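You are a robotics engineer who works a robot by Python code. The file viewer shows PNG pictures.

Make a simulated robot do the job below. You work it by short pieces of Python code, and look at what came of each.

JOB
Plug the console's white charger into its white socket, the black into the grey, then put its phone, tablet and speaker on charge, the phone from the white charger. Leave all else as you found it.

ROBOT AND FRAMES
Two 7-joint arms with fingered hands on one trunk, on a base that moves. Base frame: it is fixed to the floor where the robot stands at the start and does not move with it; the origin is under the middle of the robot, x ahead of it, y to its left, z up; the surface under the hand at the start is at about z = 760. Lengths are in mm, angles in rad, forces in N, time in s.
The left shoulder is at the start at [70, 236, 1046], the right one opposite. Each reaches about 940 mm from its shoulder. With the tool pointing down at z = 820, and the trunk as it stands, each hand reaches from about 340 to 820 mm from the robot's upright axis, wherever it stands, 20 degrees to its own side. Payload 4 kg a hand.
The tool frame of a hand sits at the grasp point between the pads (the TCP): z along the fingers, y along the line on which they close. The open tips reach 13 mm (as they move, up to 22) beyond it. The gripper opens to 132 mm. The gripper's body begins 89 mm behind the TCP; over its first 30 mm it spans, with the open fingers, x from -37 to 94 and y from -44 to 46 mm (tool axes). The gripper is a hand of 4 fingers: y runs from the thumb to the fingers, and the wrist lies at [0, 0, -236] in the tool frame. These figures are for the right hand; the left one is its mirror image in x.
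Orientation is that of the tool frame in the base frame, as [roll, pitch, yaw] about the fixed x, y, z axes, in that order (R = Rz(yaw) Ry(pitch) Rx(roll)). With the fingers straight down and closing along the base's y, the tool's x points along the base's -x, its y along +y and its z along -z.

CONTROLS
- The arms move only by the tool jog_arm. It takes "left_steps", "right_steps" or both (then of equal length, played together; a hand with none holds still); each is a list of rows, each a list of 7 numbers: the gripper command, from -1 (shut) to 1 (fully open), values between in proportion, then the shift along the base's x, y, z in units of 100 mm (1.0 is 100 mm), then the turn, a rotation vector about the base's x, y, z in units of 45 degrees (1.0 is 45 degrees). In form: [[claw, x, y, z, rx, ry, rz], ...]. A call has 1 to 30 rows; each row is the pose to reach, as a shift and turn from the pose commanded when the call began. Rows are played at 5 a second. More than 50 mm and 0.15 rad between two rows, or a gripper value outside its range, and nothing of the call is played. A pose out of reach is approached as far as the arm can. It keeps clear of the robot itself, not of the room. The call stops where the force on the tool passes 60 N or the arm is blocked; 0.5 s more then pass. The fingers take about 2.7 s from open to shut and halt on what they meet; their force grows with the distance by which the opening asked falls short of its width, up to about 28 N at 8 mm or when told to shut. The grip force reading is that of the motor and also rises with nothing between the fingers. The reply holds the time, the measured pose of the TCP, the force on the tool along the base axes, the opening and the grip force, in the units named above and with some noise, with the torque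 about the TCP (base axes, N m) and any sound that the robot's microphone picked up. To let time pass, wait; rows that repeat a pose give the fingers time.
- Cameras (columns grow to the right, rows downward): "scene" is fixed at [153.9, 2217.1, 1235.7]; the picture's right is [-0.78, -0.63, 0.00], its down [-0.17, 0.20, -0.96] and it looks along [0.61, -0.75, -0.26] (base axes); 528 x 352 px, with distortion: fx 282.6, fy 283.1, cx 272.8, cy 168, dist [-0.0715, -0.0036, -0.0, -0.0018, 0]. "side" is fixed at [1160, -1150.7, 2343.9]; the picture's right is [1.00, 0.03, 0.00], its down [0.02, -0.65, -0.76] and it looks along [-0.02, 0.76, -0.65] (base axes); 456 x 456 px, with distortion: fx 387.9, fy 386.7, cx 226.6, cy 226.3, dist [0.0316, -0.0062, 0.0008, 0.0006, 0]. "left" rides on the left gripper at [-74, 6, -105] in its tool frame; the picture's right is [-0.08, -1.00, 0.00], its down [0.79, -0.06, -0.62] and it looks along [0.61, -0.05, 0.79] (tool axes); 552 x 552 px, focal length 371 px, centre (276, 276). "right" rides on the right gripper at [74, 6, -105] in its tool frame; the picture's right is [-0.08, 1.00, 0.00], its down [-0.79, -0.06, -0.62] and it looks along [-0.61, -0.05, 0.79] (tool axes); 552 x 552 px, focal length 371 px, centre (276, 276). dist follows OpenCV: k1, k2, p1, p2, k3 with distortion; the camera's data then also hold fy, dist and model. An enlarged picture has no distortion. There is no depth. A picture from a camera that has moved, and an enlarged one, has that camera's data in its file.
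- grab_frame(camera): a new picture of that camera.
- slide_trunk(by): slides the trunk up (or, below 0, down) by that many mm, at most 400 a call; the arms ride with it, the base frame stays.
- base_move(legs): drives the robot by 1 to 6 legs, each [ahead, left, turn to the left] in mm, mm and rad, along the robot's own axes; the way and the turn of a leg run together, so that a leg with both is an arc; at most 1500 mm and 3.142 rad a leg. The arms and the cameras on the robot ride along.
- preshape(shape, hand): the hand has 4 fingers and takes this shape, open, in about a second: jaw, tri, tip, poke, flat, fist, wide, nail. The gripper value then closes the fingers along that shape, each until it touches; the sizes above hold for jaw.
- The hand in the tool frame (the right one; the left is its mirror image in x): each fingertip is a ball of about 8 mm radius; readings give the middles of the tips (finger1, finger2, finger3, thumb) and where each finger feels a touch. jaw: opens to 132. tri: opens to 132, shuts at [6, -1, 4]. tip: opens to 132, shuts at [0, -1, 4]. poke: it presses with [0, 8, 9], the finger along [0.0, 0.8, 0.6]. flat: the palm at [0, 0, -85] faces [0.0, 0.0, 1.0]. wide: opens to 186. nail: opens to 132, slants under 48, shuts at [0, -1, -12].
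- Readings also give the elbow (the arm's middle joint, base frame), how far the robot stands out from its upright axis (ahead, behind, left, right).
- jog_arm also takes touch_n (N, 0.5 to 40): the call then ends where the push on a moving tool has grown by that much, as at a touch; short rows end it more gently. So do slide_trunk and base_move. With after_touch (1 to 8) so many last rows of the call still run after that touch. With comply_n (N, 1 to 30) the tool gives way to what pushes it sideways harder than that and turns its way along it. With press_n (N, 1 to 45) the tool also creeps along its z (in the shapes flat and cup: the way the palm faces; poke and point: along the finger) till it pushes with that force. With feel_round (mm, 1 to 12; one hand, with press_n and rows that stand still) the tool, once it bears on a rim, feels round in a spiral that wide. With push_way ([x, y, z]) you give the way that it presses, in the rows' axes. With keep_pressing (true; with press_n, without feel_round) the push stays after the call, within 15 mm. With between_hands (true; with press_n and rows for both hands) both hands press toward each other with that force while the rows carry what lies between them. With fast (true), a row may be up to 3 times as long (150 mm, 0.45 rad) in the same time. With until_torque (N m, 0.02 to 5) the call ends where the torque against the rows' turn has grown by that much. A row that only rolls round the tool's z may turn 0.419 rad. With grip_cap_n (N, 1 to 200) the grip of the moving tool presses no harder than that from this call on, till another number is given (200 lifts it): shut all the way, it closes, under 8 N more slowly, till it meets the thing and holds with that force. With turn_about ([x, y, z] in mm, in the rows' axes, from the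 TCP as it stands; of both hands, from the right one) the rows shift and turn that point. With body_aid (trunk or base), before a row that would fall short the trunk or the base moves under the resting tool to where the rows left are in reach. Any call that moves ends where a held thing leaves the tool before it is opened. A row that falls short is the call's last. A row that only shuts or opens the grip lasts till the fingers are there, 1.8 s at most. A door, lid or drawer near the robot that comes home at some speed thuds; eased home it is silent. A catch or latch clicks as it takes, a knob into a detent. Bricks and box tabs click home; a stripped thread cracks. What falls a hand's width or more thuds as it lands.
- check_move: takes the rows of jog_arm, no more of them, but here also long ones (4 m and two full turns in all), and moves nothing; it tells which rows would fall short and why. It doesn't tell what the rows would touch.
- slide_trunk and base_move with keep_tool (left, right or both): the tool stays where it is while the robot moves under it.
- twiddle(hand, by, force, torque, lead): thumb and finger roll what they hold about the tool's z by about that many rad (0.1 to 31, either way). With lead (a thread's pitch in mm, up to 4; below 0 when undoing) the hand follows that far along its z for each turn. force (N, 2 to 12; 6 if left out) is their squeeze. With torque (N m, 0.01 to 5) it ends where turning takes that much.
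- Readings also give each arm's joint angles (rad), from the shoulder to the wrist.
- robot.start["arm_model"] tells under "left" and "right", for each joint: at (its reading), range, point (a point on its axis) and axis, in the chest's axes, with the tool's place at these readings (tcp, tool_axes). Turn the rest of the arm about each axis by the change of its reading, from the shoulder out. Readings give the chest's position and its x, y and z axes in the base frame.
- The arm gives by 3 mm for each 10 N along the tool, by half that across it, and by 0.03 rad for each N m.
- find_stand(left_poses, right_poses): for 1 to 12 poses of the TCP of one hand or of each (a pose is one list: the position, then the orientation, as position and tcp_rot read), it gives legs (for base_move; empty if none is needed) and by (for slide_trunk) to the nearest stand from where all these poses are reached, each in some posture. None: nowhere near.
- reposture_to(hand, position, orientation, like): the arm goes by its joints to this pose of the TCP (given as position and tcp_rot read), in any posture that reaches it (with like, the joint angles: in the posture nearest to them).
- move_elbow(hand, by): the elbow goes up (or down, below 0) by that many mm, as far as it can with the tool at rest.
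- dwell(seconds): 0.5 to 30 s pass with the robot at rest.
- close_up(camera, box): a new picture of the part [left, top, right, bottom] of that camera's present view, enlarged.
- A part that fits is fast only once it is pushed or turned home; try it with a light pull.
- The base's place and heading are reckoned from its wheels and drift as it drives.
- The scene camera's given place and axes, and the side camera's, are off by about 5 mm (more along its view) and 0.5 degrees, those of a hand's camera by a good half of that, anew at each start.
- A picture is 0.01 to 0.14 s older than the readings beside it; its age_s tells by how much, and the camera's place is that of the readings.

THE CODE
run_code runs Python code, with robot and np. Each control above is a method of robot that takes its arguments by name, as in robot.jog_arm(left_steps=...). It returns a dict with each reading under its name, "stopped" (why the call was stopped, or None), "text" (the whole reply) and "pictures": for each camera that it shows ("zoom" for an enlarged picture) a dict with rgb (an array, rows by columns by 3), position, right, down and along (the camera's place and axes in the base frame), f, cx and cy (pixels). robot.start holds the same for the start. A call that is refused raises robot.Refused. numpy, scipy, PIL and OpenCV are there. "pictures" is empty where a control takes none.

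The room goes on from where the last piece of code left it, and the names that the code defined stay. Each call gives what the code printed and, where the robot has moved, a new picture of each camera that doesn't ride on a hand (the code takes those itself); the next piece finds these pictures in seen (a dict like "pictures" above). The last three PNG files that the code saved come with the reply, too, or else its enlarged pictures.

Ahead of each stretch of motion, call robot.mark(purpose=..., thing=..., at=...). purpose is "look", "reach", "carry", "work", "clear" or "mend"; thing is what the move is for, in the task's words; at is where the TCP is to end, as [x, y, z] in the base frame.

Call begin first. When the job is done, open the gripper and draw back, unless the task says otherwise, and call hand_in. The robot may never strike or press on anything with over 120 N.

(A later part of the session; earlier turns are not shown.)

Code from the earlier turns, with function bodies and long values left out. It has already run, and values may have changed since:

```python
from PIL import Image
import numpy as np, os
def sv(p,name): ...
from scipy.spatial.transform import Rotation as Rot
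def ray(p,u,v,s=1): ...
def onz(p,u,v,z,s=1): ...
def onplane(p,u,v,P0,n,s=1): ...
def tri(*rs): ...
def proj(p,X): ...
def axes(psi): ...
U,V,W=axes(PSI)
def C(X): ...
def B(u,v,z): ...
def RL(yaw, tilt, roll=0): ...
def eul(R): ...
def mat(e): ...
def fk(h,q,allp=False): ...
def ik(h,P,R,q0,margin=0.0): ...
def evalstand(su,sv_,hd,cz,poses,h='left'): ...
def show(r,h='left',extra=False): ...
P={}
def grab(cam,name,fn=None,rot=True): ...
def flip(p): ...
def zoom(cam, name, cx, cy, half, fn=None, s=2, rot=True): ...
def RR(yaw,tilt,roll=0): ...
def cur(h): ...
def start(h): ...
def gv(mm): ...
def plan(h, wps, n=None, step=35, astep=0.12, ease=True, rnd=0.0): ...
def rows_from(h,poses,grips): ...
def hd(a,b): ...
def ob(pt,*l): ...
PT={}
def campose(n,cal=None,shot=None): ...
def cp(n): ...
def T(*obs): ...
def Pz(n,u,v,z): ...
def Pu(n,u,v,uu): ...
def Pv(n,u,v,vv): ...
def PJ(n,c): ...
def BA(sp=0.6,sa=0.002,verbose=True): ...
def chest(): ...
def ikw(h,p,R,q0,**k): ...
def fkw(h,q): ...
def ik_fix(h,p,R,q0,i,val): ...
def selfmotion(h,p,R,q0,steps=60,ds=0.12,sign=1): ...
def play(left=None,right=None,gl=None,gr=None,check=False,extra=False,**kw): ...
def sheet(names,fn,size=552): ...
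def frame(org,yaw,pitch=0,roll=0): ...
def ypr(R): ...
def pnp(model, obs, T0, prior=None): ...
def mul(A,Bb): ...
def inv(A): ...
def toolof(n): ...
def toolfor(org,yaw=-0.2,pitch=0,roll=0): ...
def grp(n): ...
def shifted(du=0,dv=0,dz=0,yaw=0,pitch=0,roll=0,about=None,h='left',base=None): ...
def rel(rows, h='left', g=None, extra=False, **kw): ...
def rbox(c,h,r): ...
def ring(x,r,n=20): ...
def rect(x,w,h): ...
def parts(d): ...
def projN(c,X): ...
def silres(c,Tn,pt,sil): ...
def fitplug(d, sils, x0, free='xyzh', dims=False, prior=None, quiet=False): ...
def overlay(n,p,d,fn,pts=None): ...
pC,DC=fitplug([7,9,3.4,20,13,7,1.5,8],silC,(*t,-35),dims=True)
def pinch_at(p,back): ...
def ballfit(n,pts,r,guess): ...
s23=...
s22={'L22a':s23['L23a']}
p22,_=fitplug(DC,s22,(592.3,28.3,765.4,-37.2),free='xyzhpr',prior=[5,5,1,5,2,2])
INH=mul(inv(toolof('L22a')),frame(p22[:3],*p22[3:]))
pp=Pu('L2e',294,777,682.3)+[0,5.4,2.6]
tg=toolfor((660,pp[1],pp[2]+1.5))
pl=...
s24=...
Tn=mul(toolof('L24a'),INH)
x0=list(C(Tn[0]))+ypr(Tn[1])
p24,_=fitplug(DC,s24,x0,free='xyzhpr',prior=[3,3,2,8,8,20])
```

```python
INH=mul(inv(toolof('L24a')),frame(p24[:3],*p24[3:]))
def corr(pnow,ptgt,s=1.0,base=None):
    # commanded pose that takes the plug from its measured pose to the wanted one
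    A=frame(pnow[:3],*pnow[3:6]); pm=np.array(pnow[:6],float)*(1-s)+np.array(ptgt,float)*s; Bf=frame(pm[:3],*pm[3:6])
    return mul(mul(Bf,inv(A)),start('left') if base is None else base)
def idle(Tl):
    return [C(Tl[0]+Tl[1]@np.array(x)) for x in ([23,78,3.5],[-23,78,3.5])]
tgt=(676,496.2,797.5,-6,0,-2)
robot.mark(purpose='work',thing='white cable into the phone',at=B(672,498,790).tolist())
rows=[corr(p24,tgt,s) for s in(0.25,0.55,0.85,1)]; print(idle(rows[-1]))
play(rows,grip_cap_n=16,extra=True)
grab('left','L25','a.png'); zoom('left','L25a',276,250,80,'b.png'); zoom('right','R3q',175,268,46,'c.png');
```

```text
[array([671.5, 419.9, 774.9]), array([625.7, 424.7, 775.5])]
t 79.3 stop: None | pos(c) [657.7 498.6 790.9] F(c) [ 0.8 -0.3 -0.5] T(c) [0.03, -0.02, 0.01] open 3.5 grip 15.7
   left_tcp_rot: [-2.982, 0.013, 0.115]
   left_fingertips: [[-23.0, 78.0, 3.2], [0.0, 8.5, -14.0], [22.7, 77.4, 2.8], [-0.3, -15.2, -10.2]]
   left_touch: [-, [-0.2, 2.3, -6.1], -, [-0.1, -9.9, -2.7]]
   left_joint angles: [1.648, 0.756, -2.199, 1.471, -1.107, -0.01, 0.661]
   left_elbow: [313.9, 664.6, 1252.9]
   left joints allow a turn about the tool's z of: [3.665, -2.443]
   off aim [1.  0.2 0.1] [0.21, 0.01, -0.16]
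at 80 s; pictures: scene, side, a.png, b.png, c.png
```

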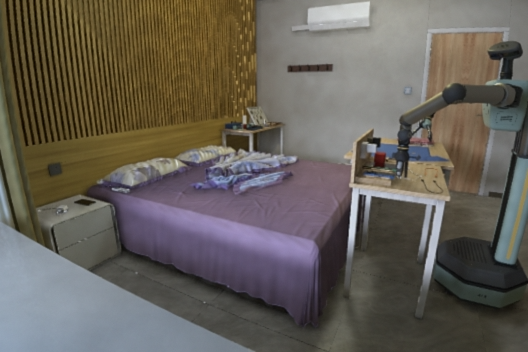

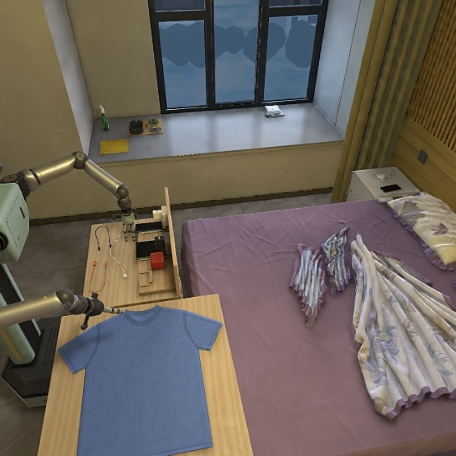

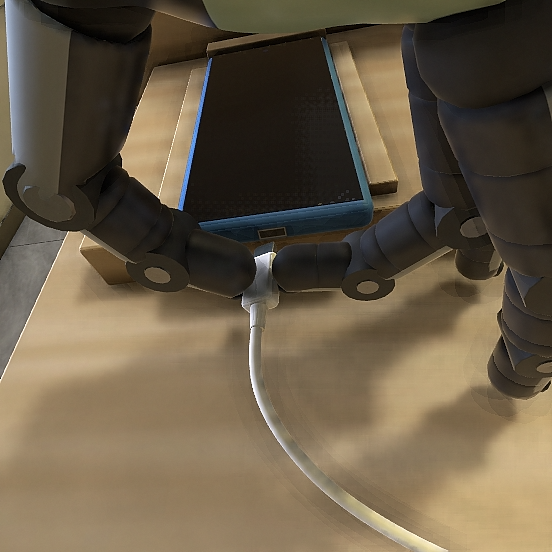

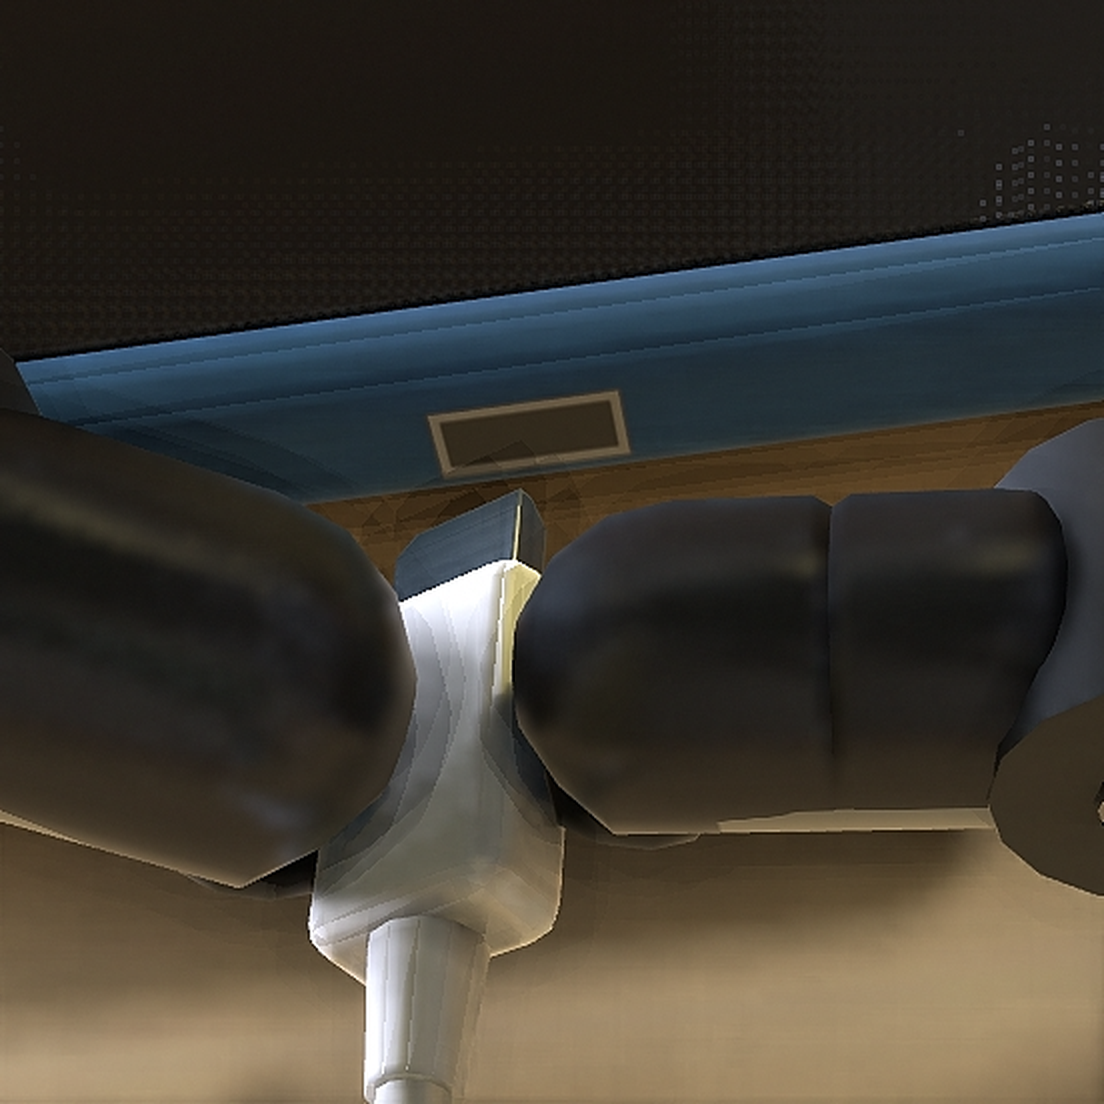

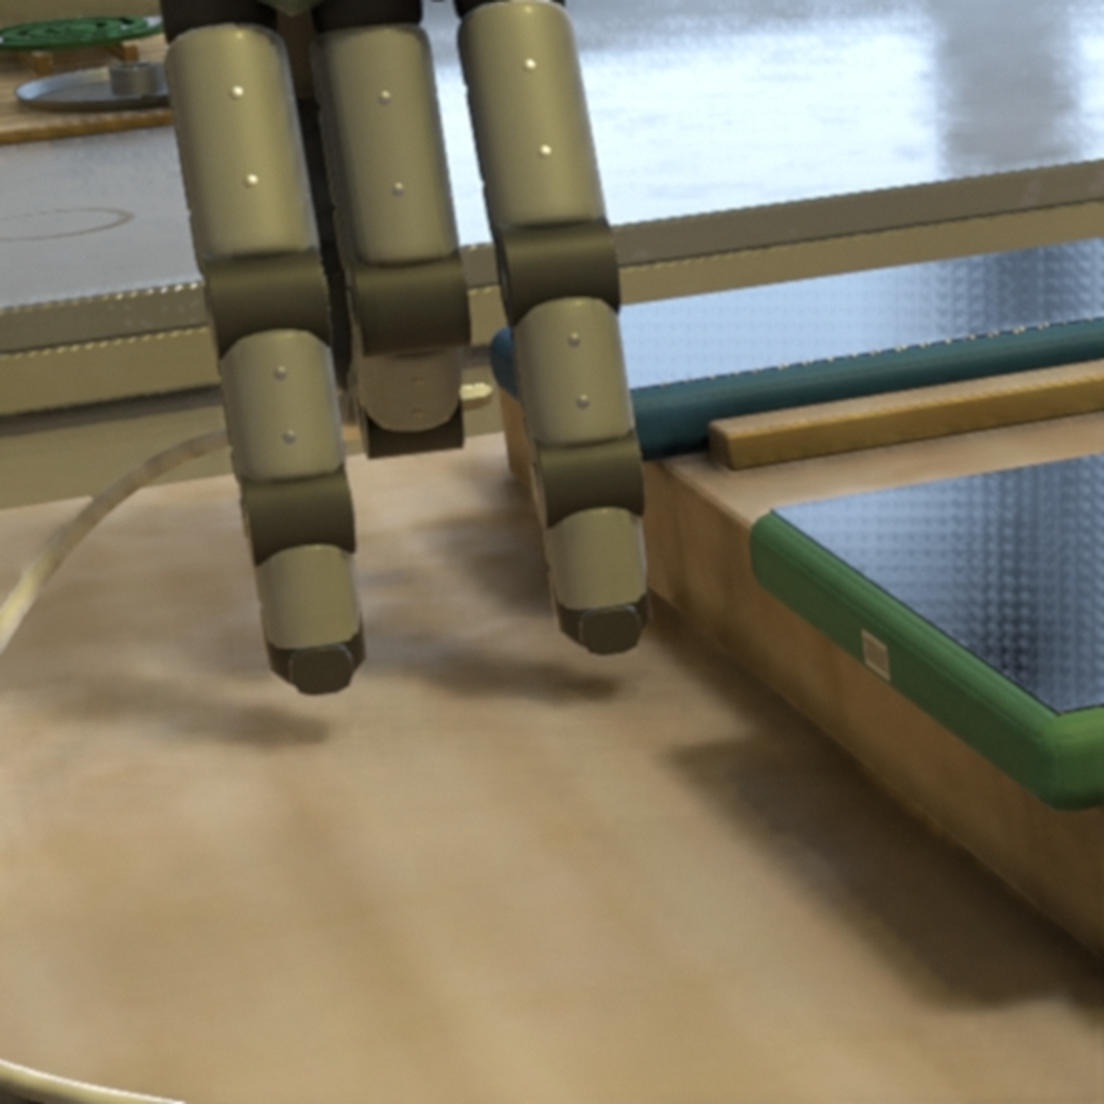

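```python
robot.mark(purpose='mend',thing='white cable, USB-C plug',at=B(625,490,773).tolist())
pl=plan('left',[(B(622,490,784),RL(-4,0,3)),(B(620,489,773),RL(-4,0))],n=4)
play(pl)
play([pl[-1]],gl=gv(24),grip_cap_n=22,extra=True)
grab('left','L26','a.png'); zoom('left','L26a',276,290,100,'b.png');
```

```text
t 81.1 stop: None | pos(c) [622.3 488.9 773.3] F(c) [-0.1 -0.2 -0.1] T(c) [-0.01, -0.02, -0.01] open 2.1 grip 16.0
   left_touch: [-, [0.5, 5.4, -3.6], -, [0.5, -7.5, -3.5]]
   left joints allow a turn about the tool's z of: [3.665, -2.443]
   off aim [ 2.3 -0.1  0.3] [0.09, -0.06, -0.39]
t 83.0 stop: None | pos(c) [622.3 488.9 773.6] F(c) [-0.4 -0.7 -0.4] T(c) [0.0, -0.03, -0.01] open 23.1 grip 0.1
   left_tcp_rot: [-3.14, -0.002, 0.145]
   left_mean force: [0.08, 0.01, 0.03]
   left_fingertips: [[-23.0, 102.8, -12.2], [0.8, 20.7, -9.4], [22.1, 100.0, -10.5], [-0.2, -21.6, -12.4]]
   left_joint angles: [1.557, 0.92, -2.089, 1.573, -1.038, -0.014, 0.621]
   left_elbow: [267.4, 697.2, 1231.8]
   right_mean force: [0.05, 0.16, 0.19]
   left joints allow a turn about the tool's z of: [3.665, -2.443]
   off aim [ 2.3 -0.1  0.6] [0.08, -0.12, -0.39]
at 83 s; pictures: scene, side, a.png, b.png
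```

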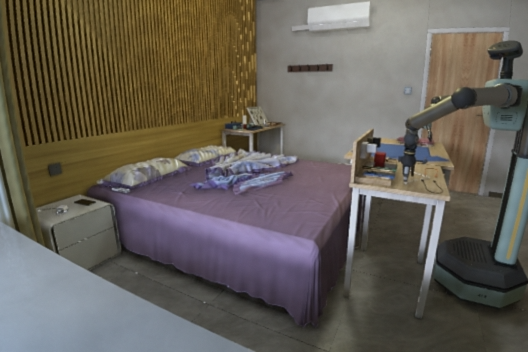

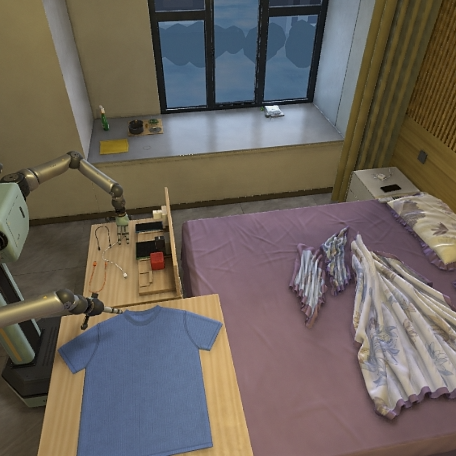

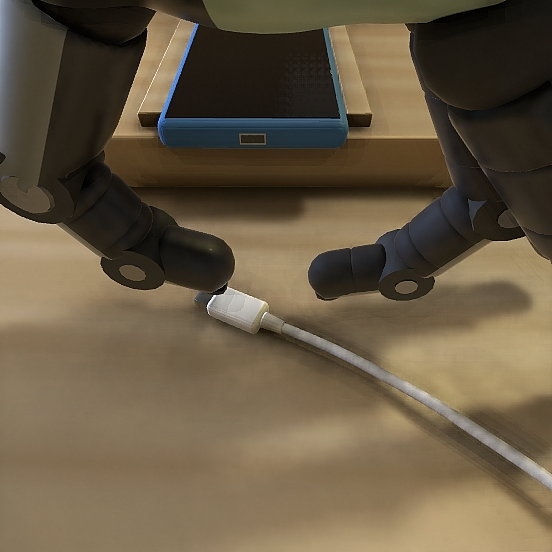

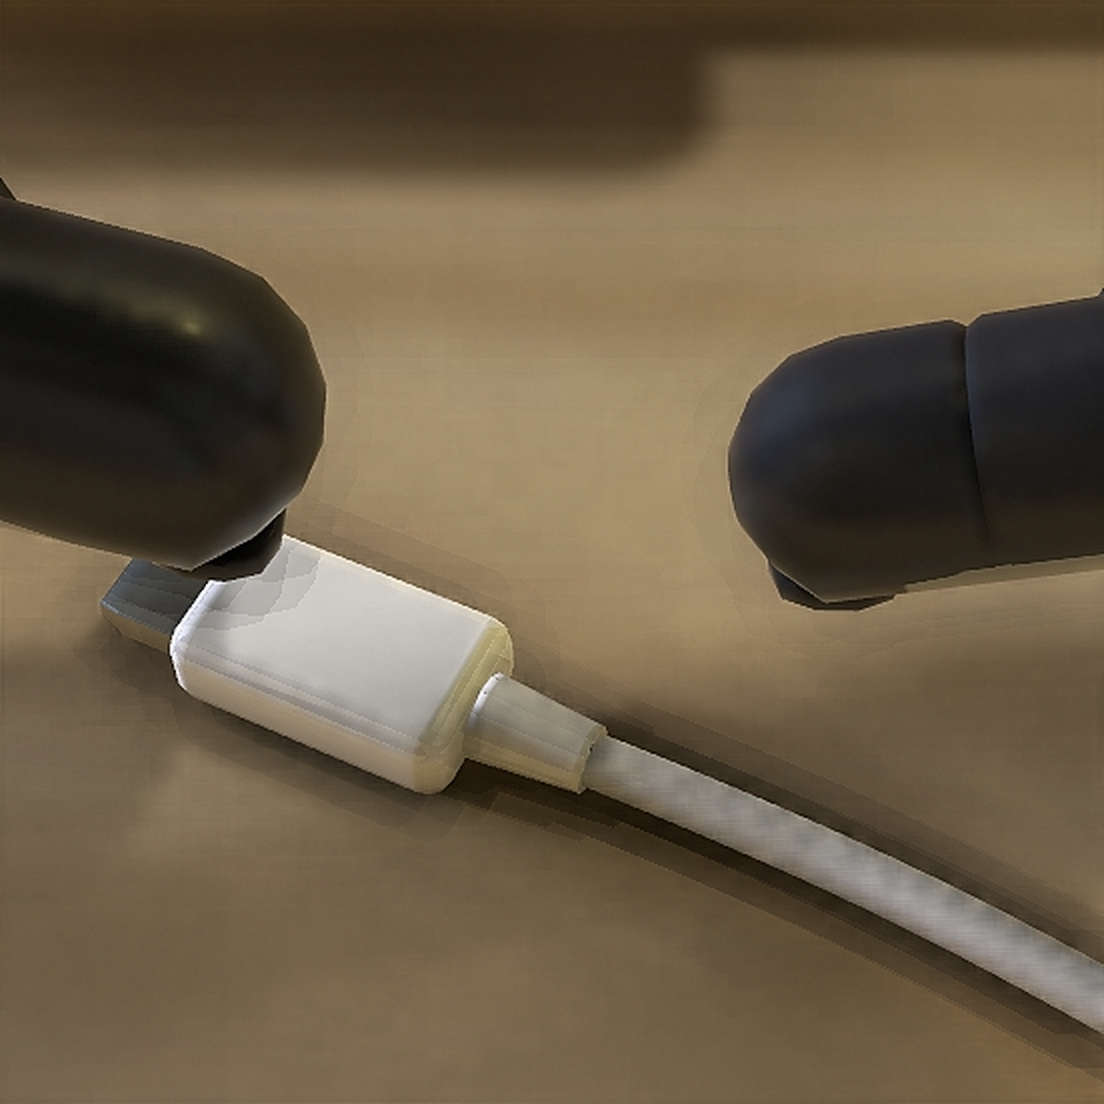

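```python
s26={'L26a':{'b':[(171,650),(180,683),(300,743),(420,794),(445,788),(460,768),(512,640),(495,618),(400,579),(290,537),(200,600),(514,665)],'m':[(100,605),(120,575),(122,633),(165,652),(133,560)],'r':[(505,675),(605,727),(470,760),(580,792)]}}
t=Pz('L26a',110,590,765.4)
p26,_=fitplug(DC,s26,(t[0],t[1],765.2,62,0,0),free='xyzhpr',prior=[9,9,0.7,20,5,10]); overlay('L26a',p26,DC,'a.png')
g=pinch_at(p26,19.5); print(g)
for yaw in (p26[3],p26[3]-180):
    R=RL(yaw,0); print(yaw,[C(B(g[0],g[1],757)+R@np.array(x)) for x in ([23,101,-12],[-23,101,-12],[0,-60,-35])])
zoom('side','S3',115,255,50,'c.png')
pl=plan('left',[(B(g[0],g[1],800),RL(-50,0)),(B(g[0],g[1],785),RL(p26[3]-180,0))],rnd=1)
play(pl+plan('left',[(B(670,497,790),RL(-175,0))],n=1),check=True);
```

```text
fit rms 0.83 pose [628.9, 515.8, 765.56, 64.48, -0.56, 3.32] sd [0.24, 0.11, 0.34, 0.54, 0.84, 2.18] 
[620.5 498.2 765.6]
64.47887434504244 [array([721.6, 475.4, 769. ]), array([701.7, 433.9, 769. ]), array([566.4, 524.1, 792. ])]
-115.52112565495756 [array([519.4, 521. , 769. ]), array([539.3, 562.5, 769. ]), array([674.6, 472.3, 792. ])]
CHECK: ok
at 83 s; pictures: scene, side, a.png, c.png
```

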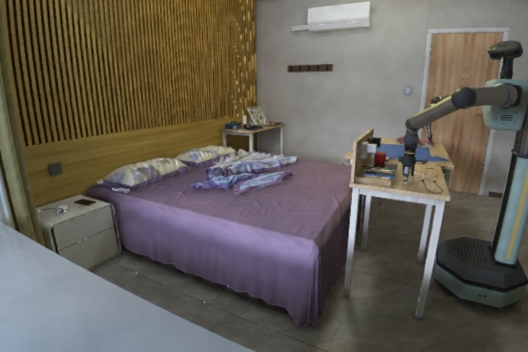

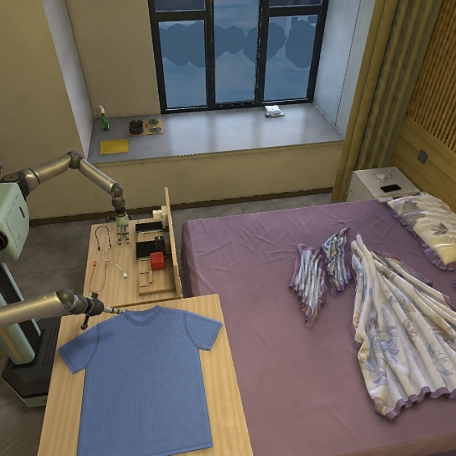

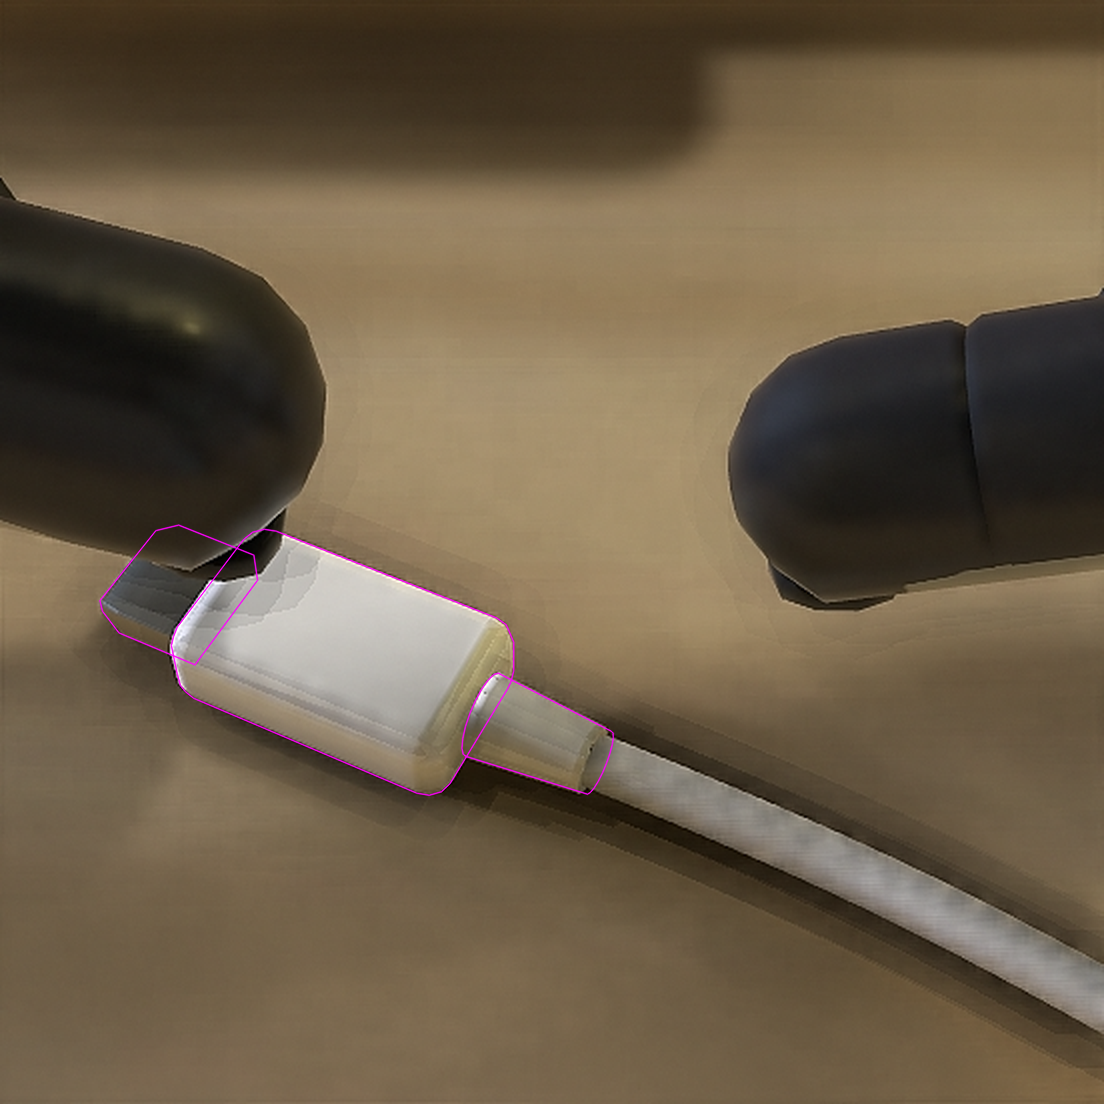

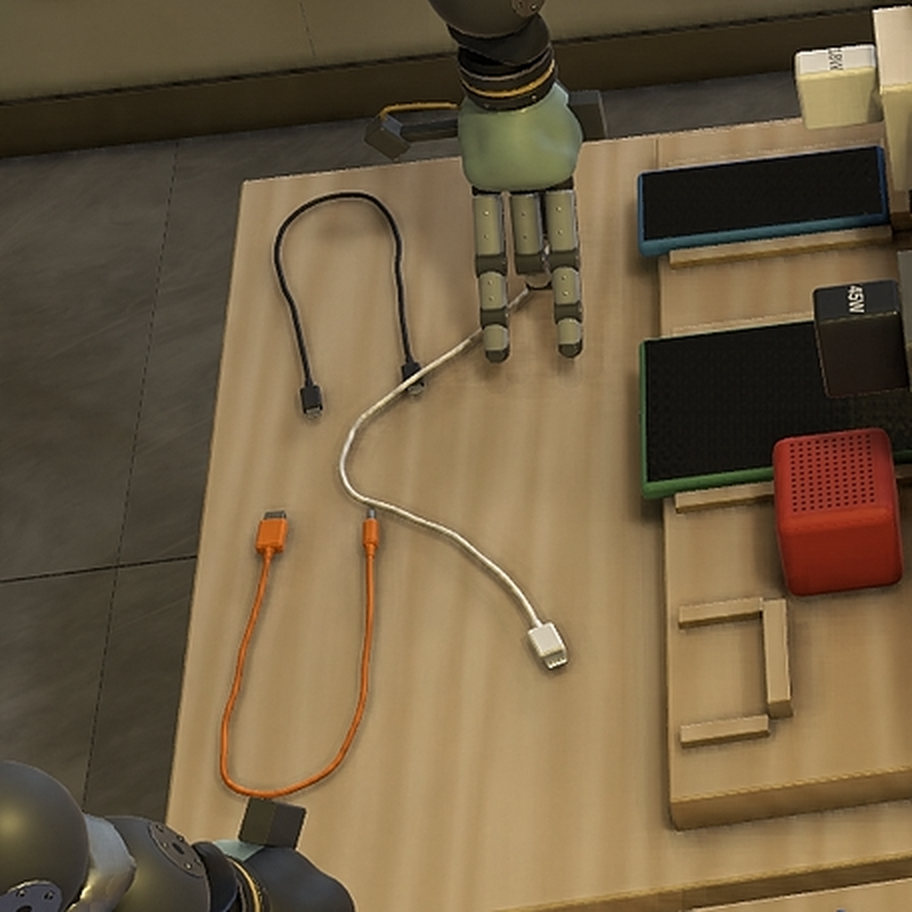

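```python
def intool(n,uv,x):
    Tt=toolof(n); X=onplane(cp(n),*uv,Tt[0]+Tt[1][:,0]*x,Tt[1][:,0]); return Tt[1].T@(X-Tt[0])
for n,l in (('L26',{'thPIP':(22,197),'thPIPedge':(-8,170),'thPIPedge2':(62,222),'thDIP':(127,273),'thDIPedge':(101,265),'thDIPlow':(135,290),'fDIP':(407,287),'fDIPedge':(434,285),'fDIPlow':(405,300),'fPIP':(508,218)}),('L24',{'thPIP':(45,204),'thPIPedge':(3,180),'thPIPlow':(55,230),'thDIP':(156,274),'fDIP':(373,288),'fPIP':(478,228)})):
    for k,uv in l.items(): print(n,k,intool(n,uv,-11))
```

```text
L26 thPIP [-11.  -57.9 -48.7]
L26 thPIPedge [-11.  -60.7 -56.2]
L26 thPIPedge2 [-11.  -51.6 -41.1]
L26 thDIP [-11.  -41.1 -21.6]
L26 thDIPedge [-11.  -47.8 -24.6]
L26 thDIPlow [-11.  -41.3 -13.1]
L26 fDIP [-11.   39.3 -23.3]
L26 fDIPedge [-11.   46.2 -25. ]
L26 fDIPlow [-11.   40.4 -17.1]
L26 fPIP [-11.   53.8 -50.4]
L24 thPIP [-11.  -53.2 -46.9]
L24 thPIPedge [-11.  -59.7 -53.5]
L24 thPIPlow [-11.  -54.9 -38. ]
L24 thDIP [-11.  -32.4 -22. ]
L24 fDIP [-11.   30.2 -21.9]
L24 fPIP [-11.   48.7 -46.9]
at 83 s; pictures: none, as the robot has not moved
```

```python
robot.mark(purpose='mend',thing='white cable, USB-C plug',at=B(g[0],g[1],757).tolist())
yw=p26[3]-180
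p0,R0_=start('left')
pl=plan('left',[(B(621,492,800),RL(-18,0)),(B(g[0]-1,g[1]+0.5,803),RL(-95,0)),(B(g[0]-1,g[1]+0.5,780),RL(yw,0))],rnd=1,astep=0.13)
print(len(pl)); play(pl,gl=gv(20.5),extra=True)
grab('left','L27','a.png'); zoom('left','L27a',276,290,90,'b.png');
```

```text
17
t 86.9 stop: None | pos(c) [621.7 498.8 780.7] F(c) [-0.3  0.1  0.5] T(c) [0.0, 0.0, 0.01] open 21.4 grip 0.1
   left_tcp_rot: [-3.141, -0.003, -1.8]
   left_fingertips: [[-23.4, 102.8, -12.0], [-0.5, 18.3, -10.7], [22.1, 100.0, -10.5], [0.1, -19.8, -13.3]]
   left_joint angles: [1.621, 0.927, -2.164, 1.581, -1.012, 0.024, -1.321]
   left_elbow: [267.8, 701.0, 1242.3]
   left joints allow a turn about the tool's z of: [1.745, -4.538]
   off aim [2.2 0.1 0.7] [-0.17, 0.04, -0.31]
at 87 s; pictures: scene, side, a.png, b.png
```

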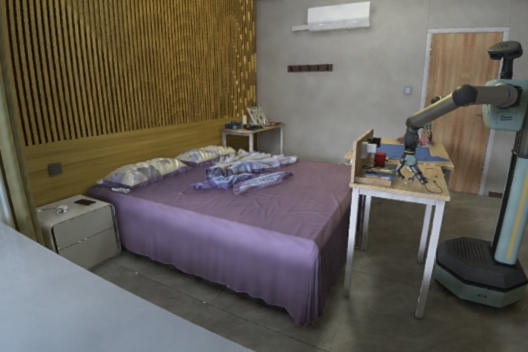

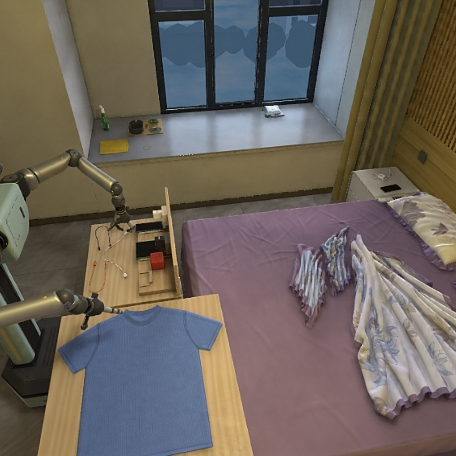

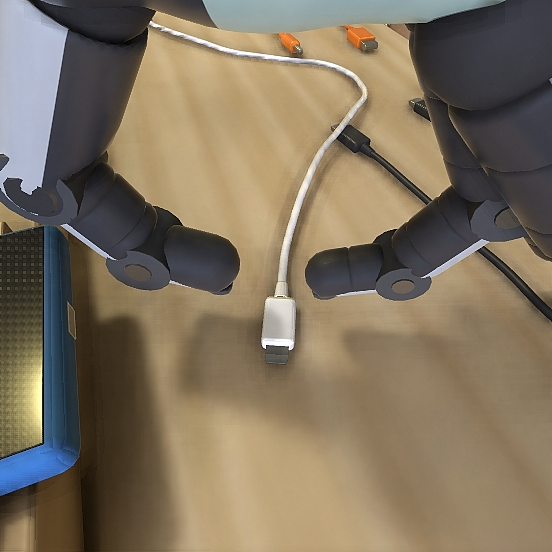

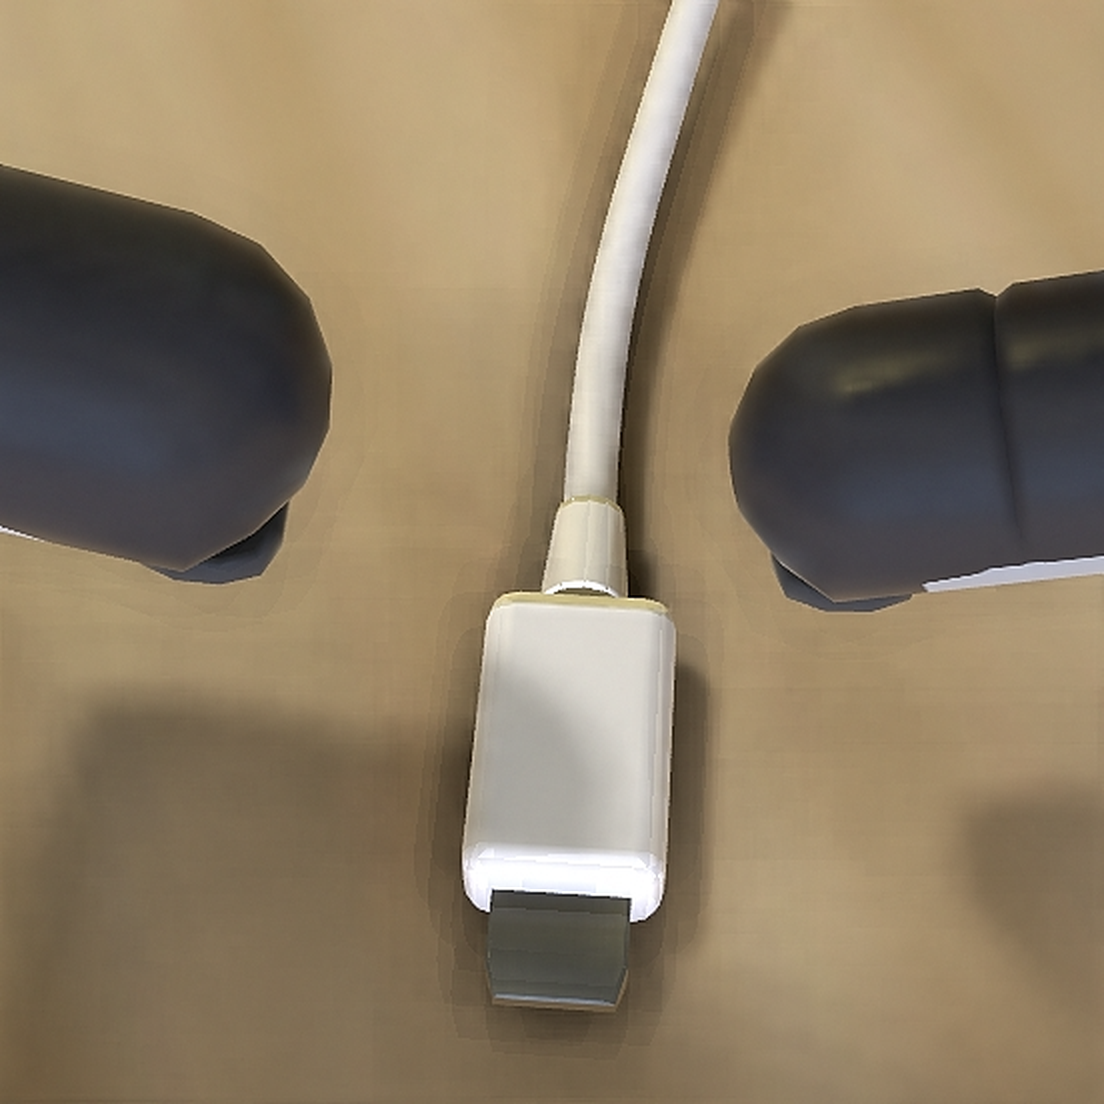

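```python
zoom('left','L27b',80,380,80,'a.png'); zoom('left','L27c',345,85,70,'b.png')
s27={'L27a':{'b':[(487,618),(475,740),(463,865),(468,898),(484,911),(642,920),(662,900),(669,760),(676,630),(660,600),(510,592)],'m':[(487,965),(493,1003),(550,1007),(614,1011),(627,975),(489,925),(629,930)],'r':[(553,515),(543,585),(624,515),(628,590)]}}
p27,_=fitplug(DC,s27,(*p26[:4],0,0),free='xyzh');
```

```text
fit rms 1.36 pose [629.7, 515.93, 764.63, 64.68, 0.0, 0.0] sd [0.09, 0.2, 0.37, 0.13]
at 87 s; pictures: a.png, b.png
```

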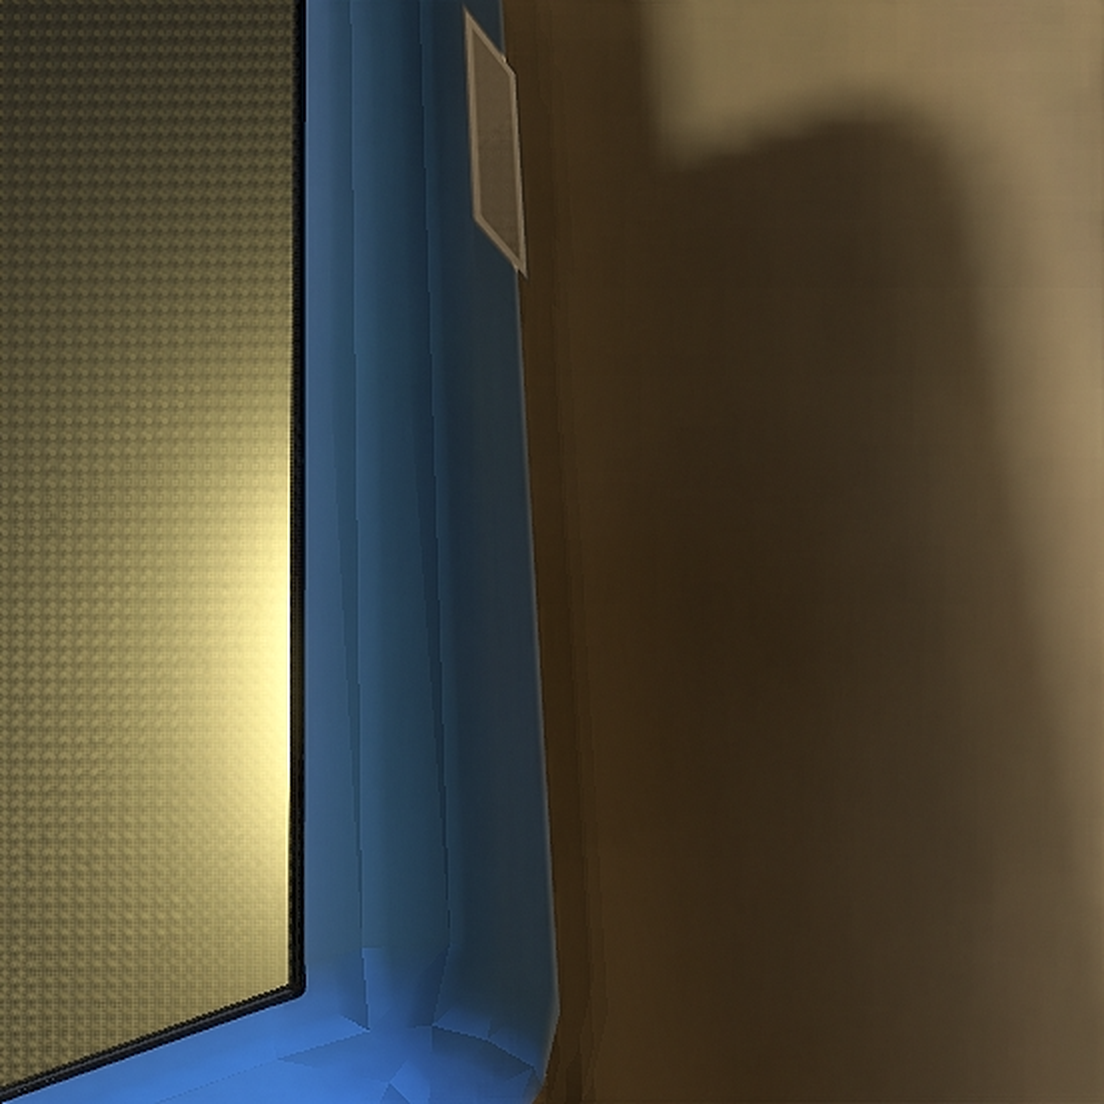

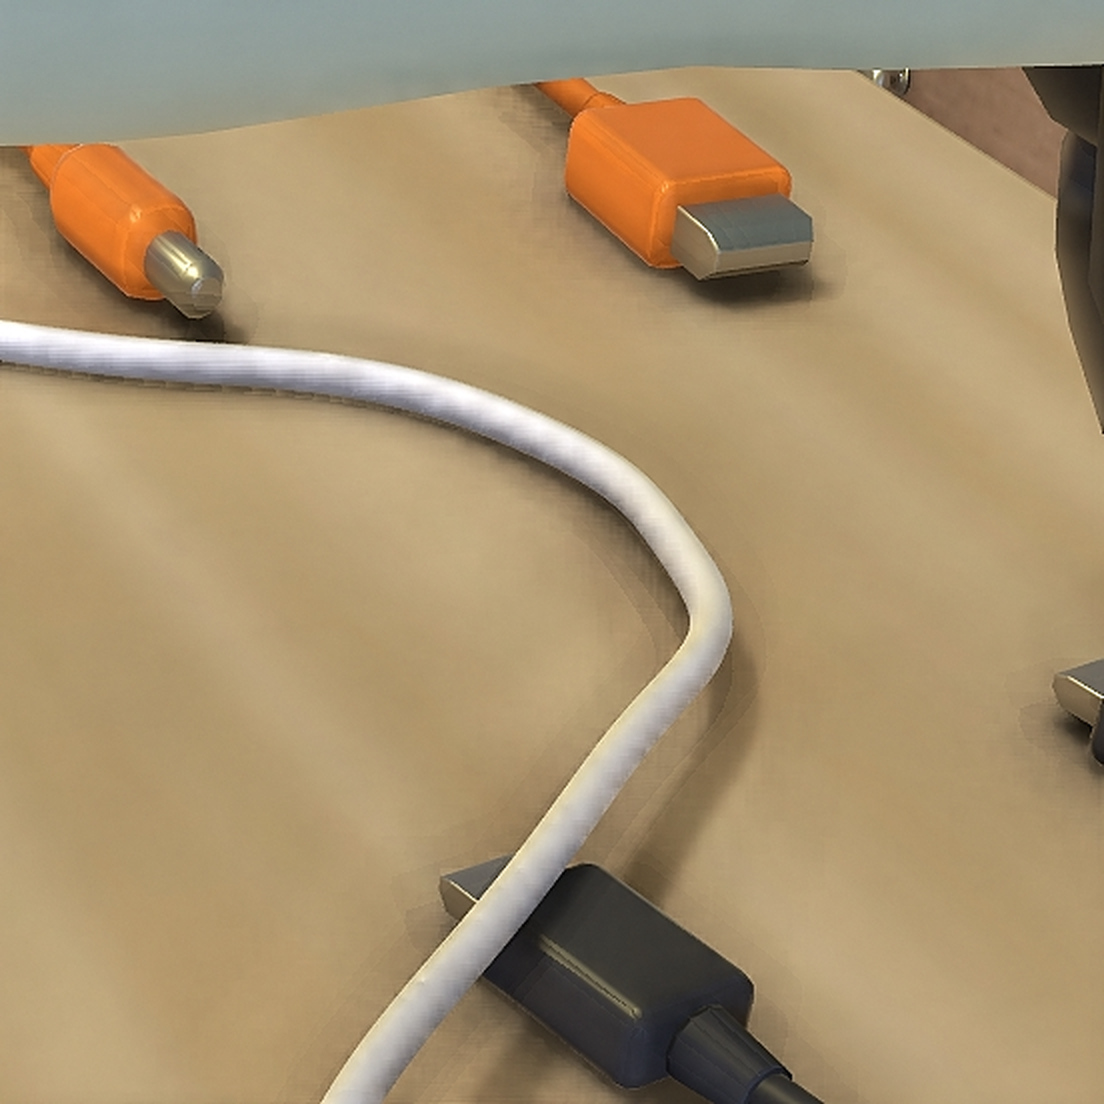

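```python
ob('pport',('L27b',495,141),('L25a',529,434),('L26',252.7,139.2)); ob('pscrFL',('L27b',298,991),('L24a',66,233))
ob('kout0',('L27c',1054,678)); ob('kin0',('L27c',441,877))
BA()
for k in('pport','pscrFL','pscrFR','tport','wport1','bportA1','kin0','sp0'): print(k,PT[k])
p26,_=fitplug(DC,s26,p26,free='xyh'); p27,_=fitplug(DC,s27,p27,free='xyzh')
Tt=toolof('L27a'); print('pinch pt in tool',Tt[1].T@(B(*pinch_at(p27,19.5))-Tt[0]))
print('finger',ballfit('L27a',[(728,445),(735,495),(748,375),(797,326),(855,306),(770,550)],8.2,[0,18,-11]),'thumb',ballfit('L27a',[(331,372),(329,430),(310,297),(262,243),(303,482)],9,[0,-20,-12]))
```

```text
cost 32.9 n 119
L [ 0.6  0.4 -2.1] [0.17, 0.15, -0.09] sd [0.6 1.1 1.1] [0.11, 0.12, 0.1]
R [ 1.5 -2.8  5.4] [0.2, 0.08, 0.11] sd [1.  1.2 1.3] [0.11, 0.12, 0.12]
L11 [ 0.3 -0.1  0.1] [-0.01, -0.02, -0.0] | L12 [-0.  -0.3 -0.2] [-0.04, 0.05, -0.01] | L13 [0.1 0.1 0.7] [-0.01, -0.1, 0.02] | L14 [-0.2  0.2 -0.3] [0.01, 0.04, 0.02] | L18 [ 0.1 -0.  -0. ] [-0.01, -0.02, 0.0] | L2 [-0.7 -0.4 -0.1] [-0.03, 0.09, -0.03] | L24 [-0.2  0.2 -0.3] [0.02, 0.04, 0.01] | L25 [ 0.1 -0.2  0.1] [-0.01, -0.02, -0.01] | L26 [0.  0.1 0. ] [0.0, -0.0, 0.01] | L27 [-0.  -0.   0.2] [-0.03, 0.02, -0.0] | L3 [ 0.6  0.8 -0.1] [0.06, 0.01, 0.01] | L4 [-0.2 -0.2 -0. ] [-0.0, -0.08, -0.01] | L5 [-0.1  0.1 -0.3] [0.01, 0.06, 0.02] | L6 [ 0.2 -0.1  0.3] [-0.0, -0.04, -0.01] | R1 [ 0.1 -0.1 -0.1] [-0.04, -0.04, 0.01] | R2 [0.1 0.1 0.1] [0.01, 0.04, -0.0] | 
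  outlier gsE R2b 3.0
  outlier gsE R3h 3.7
pport [683.9 496.4 796.9]
pscrFL [688.4 531.4 803.5]
pscrFR [689.9 460.8 802.1]
tport [682.4 295.9 797.3]
wport1 [806.2 436.4 929.9]
bportA1 [804.5 195.6 917. ]
kin0 [541.1 381.9 765. ]
sp0 [766.6 165.3 814. ]
fit rms 0.99 pose [629.18, 515.95, 765.56, 64.53, -0.56, 3.32] sd [0.07, 0.05, 0.18] 
fit rms 1.35 pose [629.61, 515.77, 765.19, 64.68, 0.0, 0.0] sd [0.09, 0.2, 0.37, 0.13] 
pinch pt in tool [ 0.6  3.3 14.8]
finger [ 3.7 19.5 -9.3] thumb [  1.1 -19.  -14.5]
at 87 s; pictures: none, as the robot has not moved
```

```python
def setdown(dx,dy,ztop=758.0,rollup=1.0,press=6,n=3):
    p0,R0_=start('left'); d=R0_@np.array([dx,dy,0]); d[2]=0
    R1=R0_@Rot.from_euler('x',-rollup,degrees=True).as_matrix()
    h=cur('left')[0][2]-ztop
    play([(p0+d*0.8-W*h*0.4,R1),(p0+d-W*h*0.8,R1),(p0+d-W*h,R1)])
    return rel([(0,0,0)]*n,press_n=press,extra=True)
r=setdown(-0.5,3.8)
grab('left','L28'); zoom('left','L28a',276,270,90,'a.png');
```

```text
t 88.1 stop: None | pos(c) [619.1 500.3 757.9] F(c) [0.  0.1 1.9] T(c) [0.04, 0.09, 0.0] open 21.4 grip 0.1
   left joints allow a turn about the tool's z of: [1.745, -4.538]
   off aim [ 2.9 -0.5  0.6] [-0.03, 0.21, -0.31]
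t 89.2 stop: None | pos(c) [619.6 500.2 757.6] F(c) [0.7 0.2 7.5] T(c) [-0.01, 0.04, -0.02] open 20.7 grip 0.1
   left_tcp_rot: [3.126, 0.001, -1.801]
   left_mean force: [0.6, 0.81, 4.55]
   left_fingertips: [[-23.4, 102.8, -12.0], [-0.1, 18.2, -10.7], [23.7, 102.8, -12.0], [0.4, -19.3, -13.1]]
   left_touch: [-, [-0.4, 15.1, -2.8], -, [-0.1, -18.8, -4.2]]
   left_joint angles: [1.567, 0.897, -2.171, 1.532, -0.981, 0.023, -1.333]
   left_elbow: [273.1, 694.7, 1230.6]
   right_mean force: [0.07, 0.12, 0.12]
   left joints allow a turn about the tool's z of: [1.745, -4.538]
at 89 s; pictures: scene, side, a.png
```

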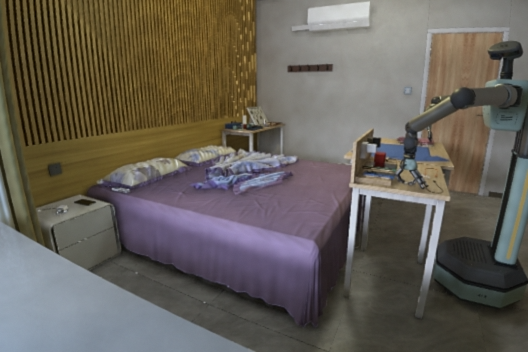

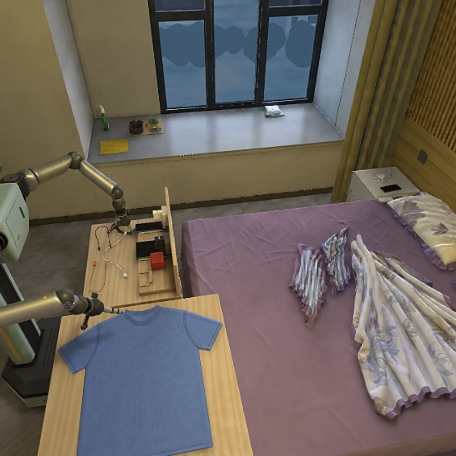

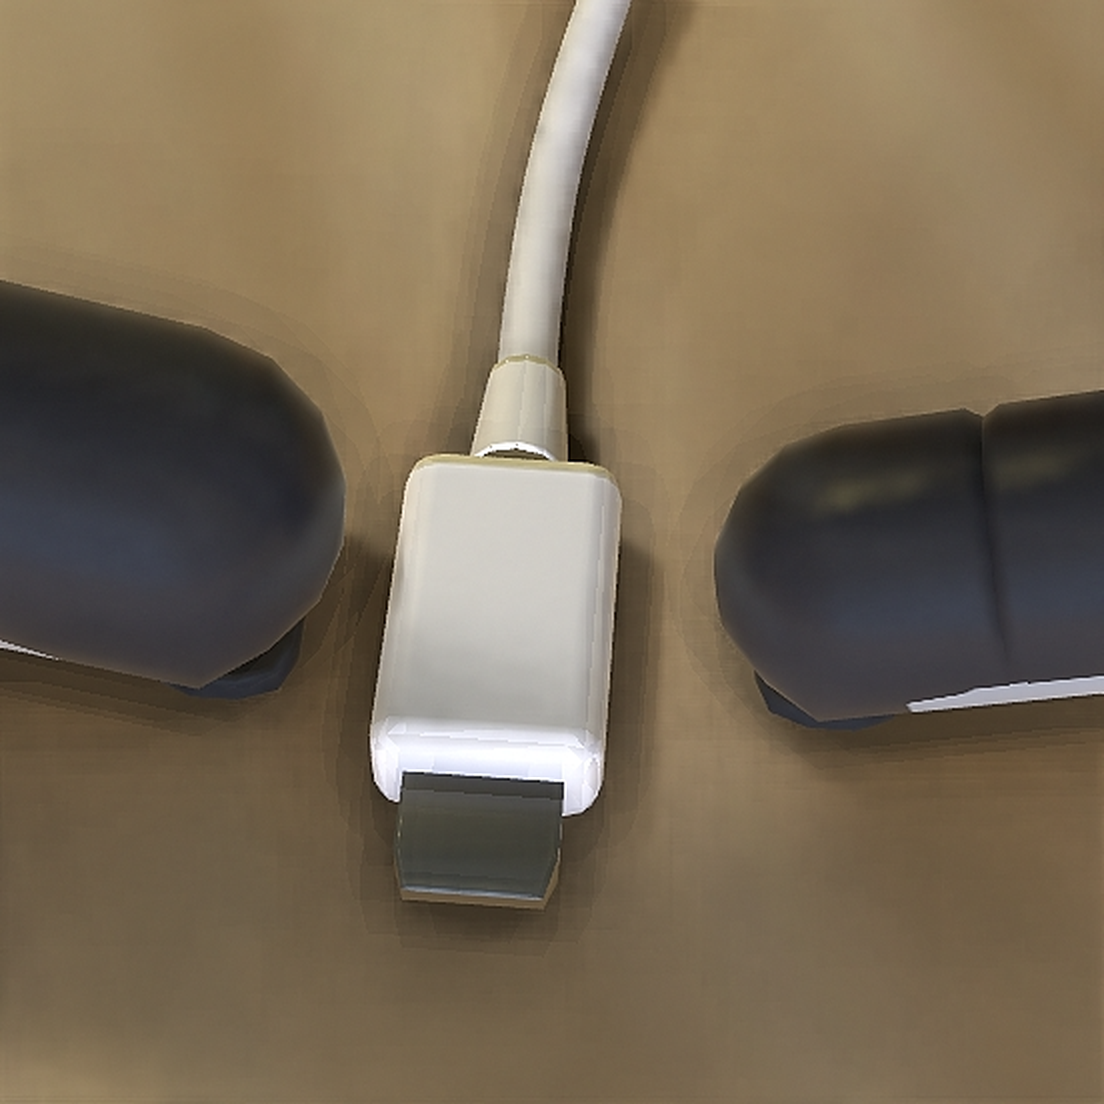

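```python
r=rel([(0,0,0)]*2,g=-1,press_n=6,grip_cap_n=22,extra=True)
grab('left','L29'); zoom('left','L29a',276,270,90,'a.png')
```

```text
t 90.1 stop: None | pos(c) [618.7 500.2 758. ] F(c) [-0.3  0.9  4.1] T(c) [-0.02, 0.07, -0.01] open 9.0 grip 19.3
   left_tcp_rot: [3.125, -0.001, -1.801]
   left_mean force: [0.35, 0.75, 5.76]
   left_fingertips: [[-23.4, 102.8, -12.0], [0.2, 10.9, -9.6], [22.8, 102.5, -11.4], [0.3, -15.4, -13.0]]
   left_touch: [-, [-0.4, 7.2, -7.2], -, [-0.4, -10.9, -6.8]]
   left_joint angles: [1.569, 0.897, -2.171, 1.532, -0.984, 0.024, -1.333]
   left_elbow: [273.1, 694.7, 1230.6]
   right_mean force: [-0.21, -0.11, -0.4]
   left joints allow a turn about the tool's z of: [1.745, -4.538]
at 90 s; pictures: scene, side, a.png
```

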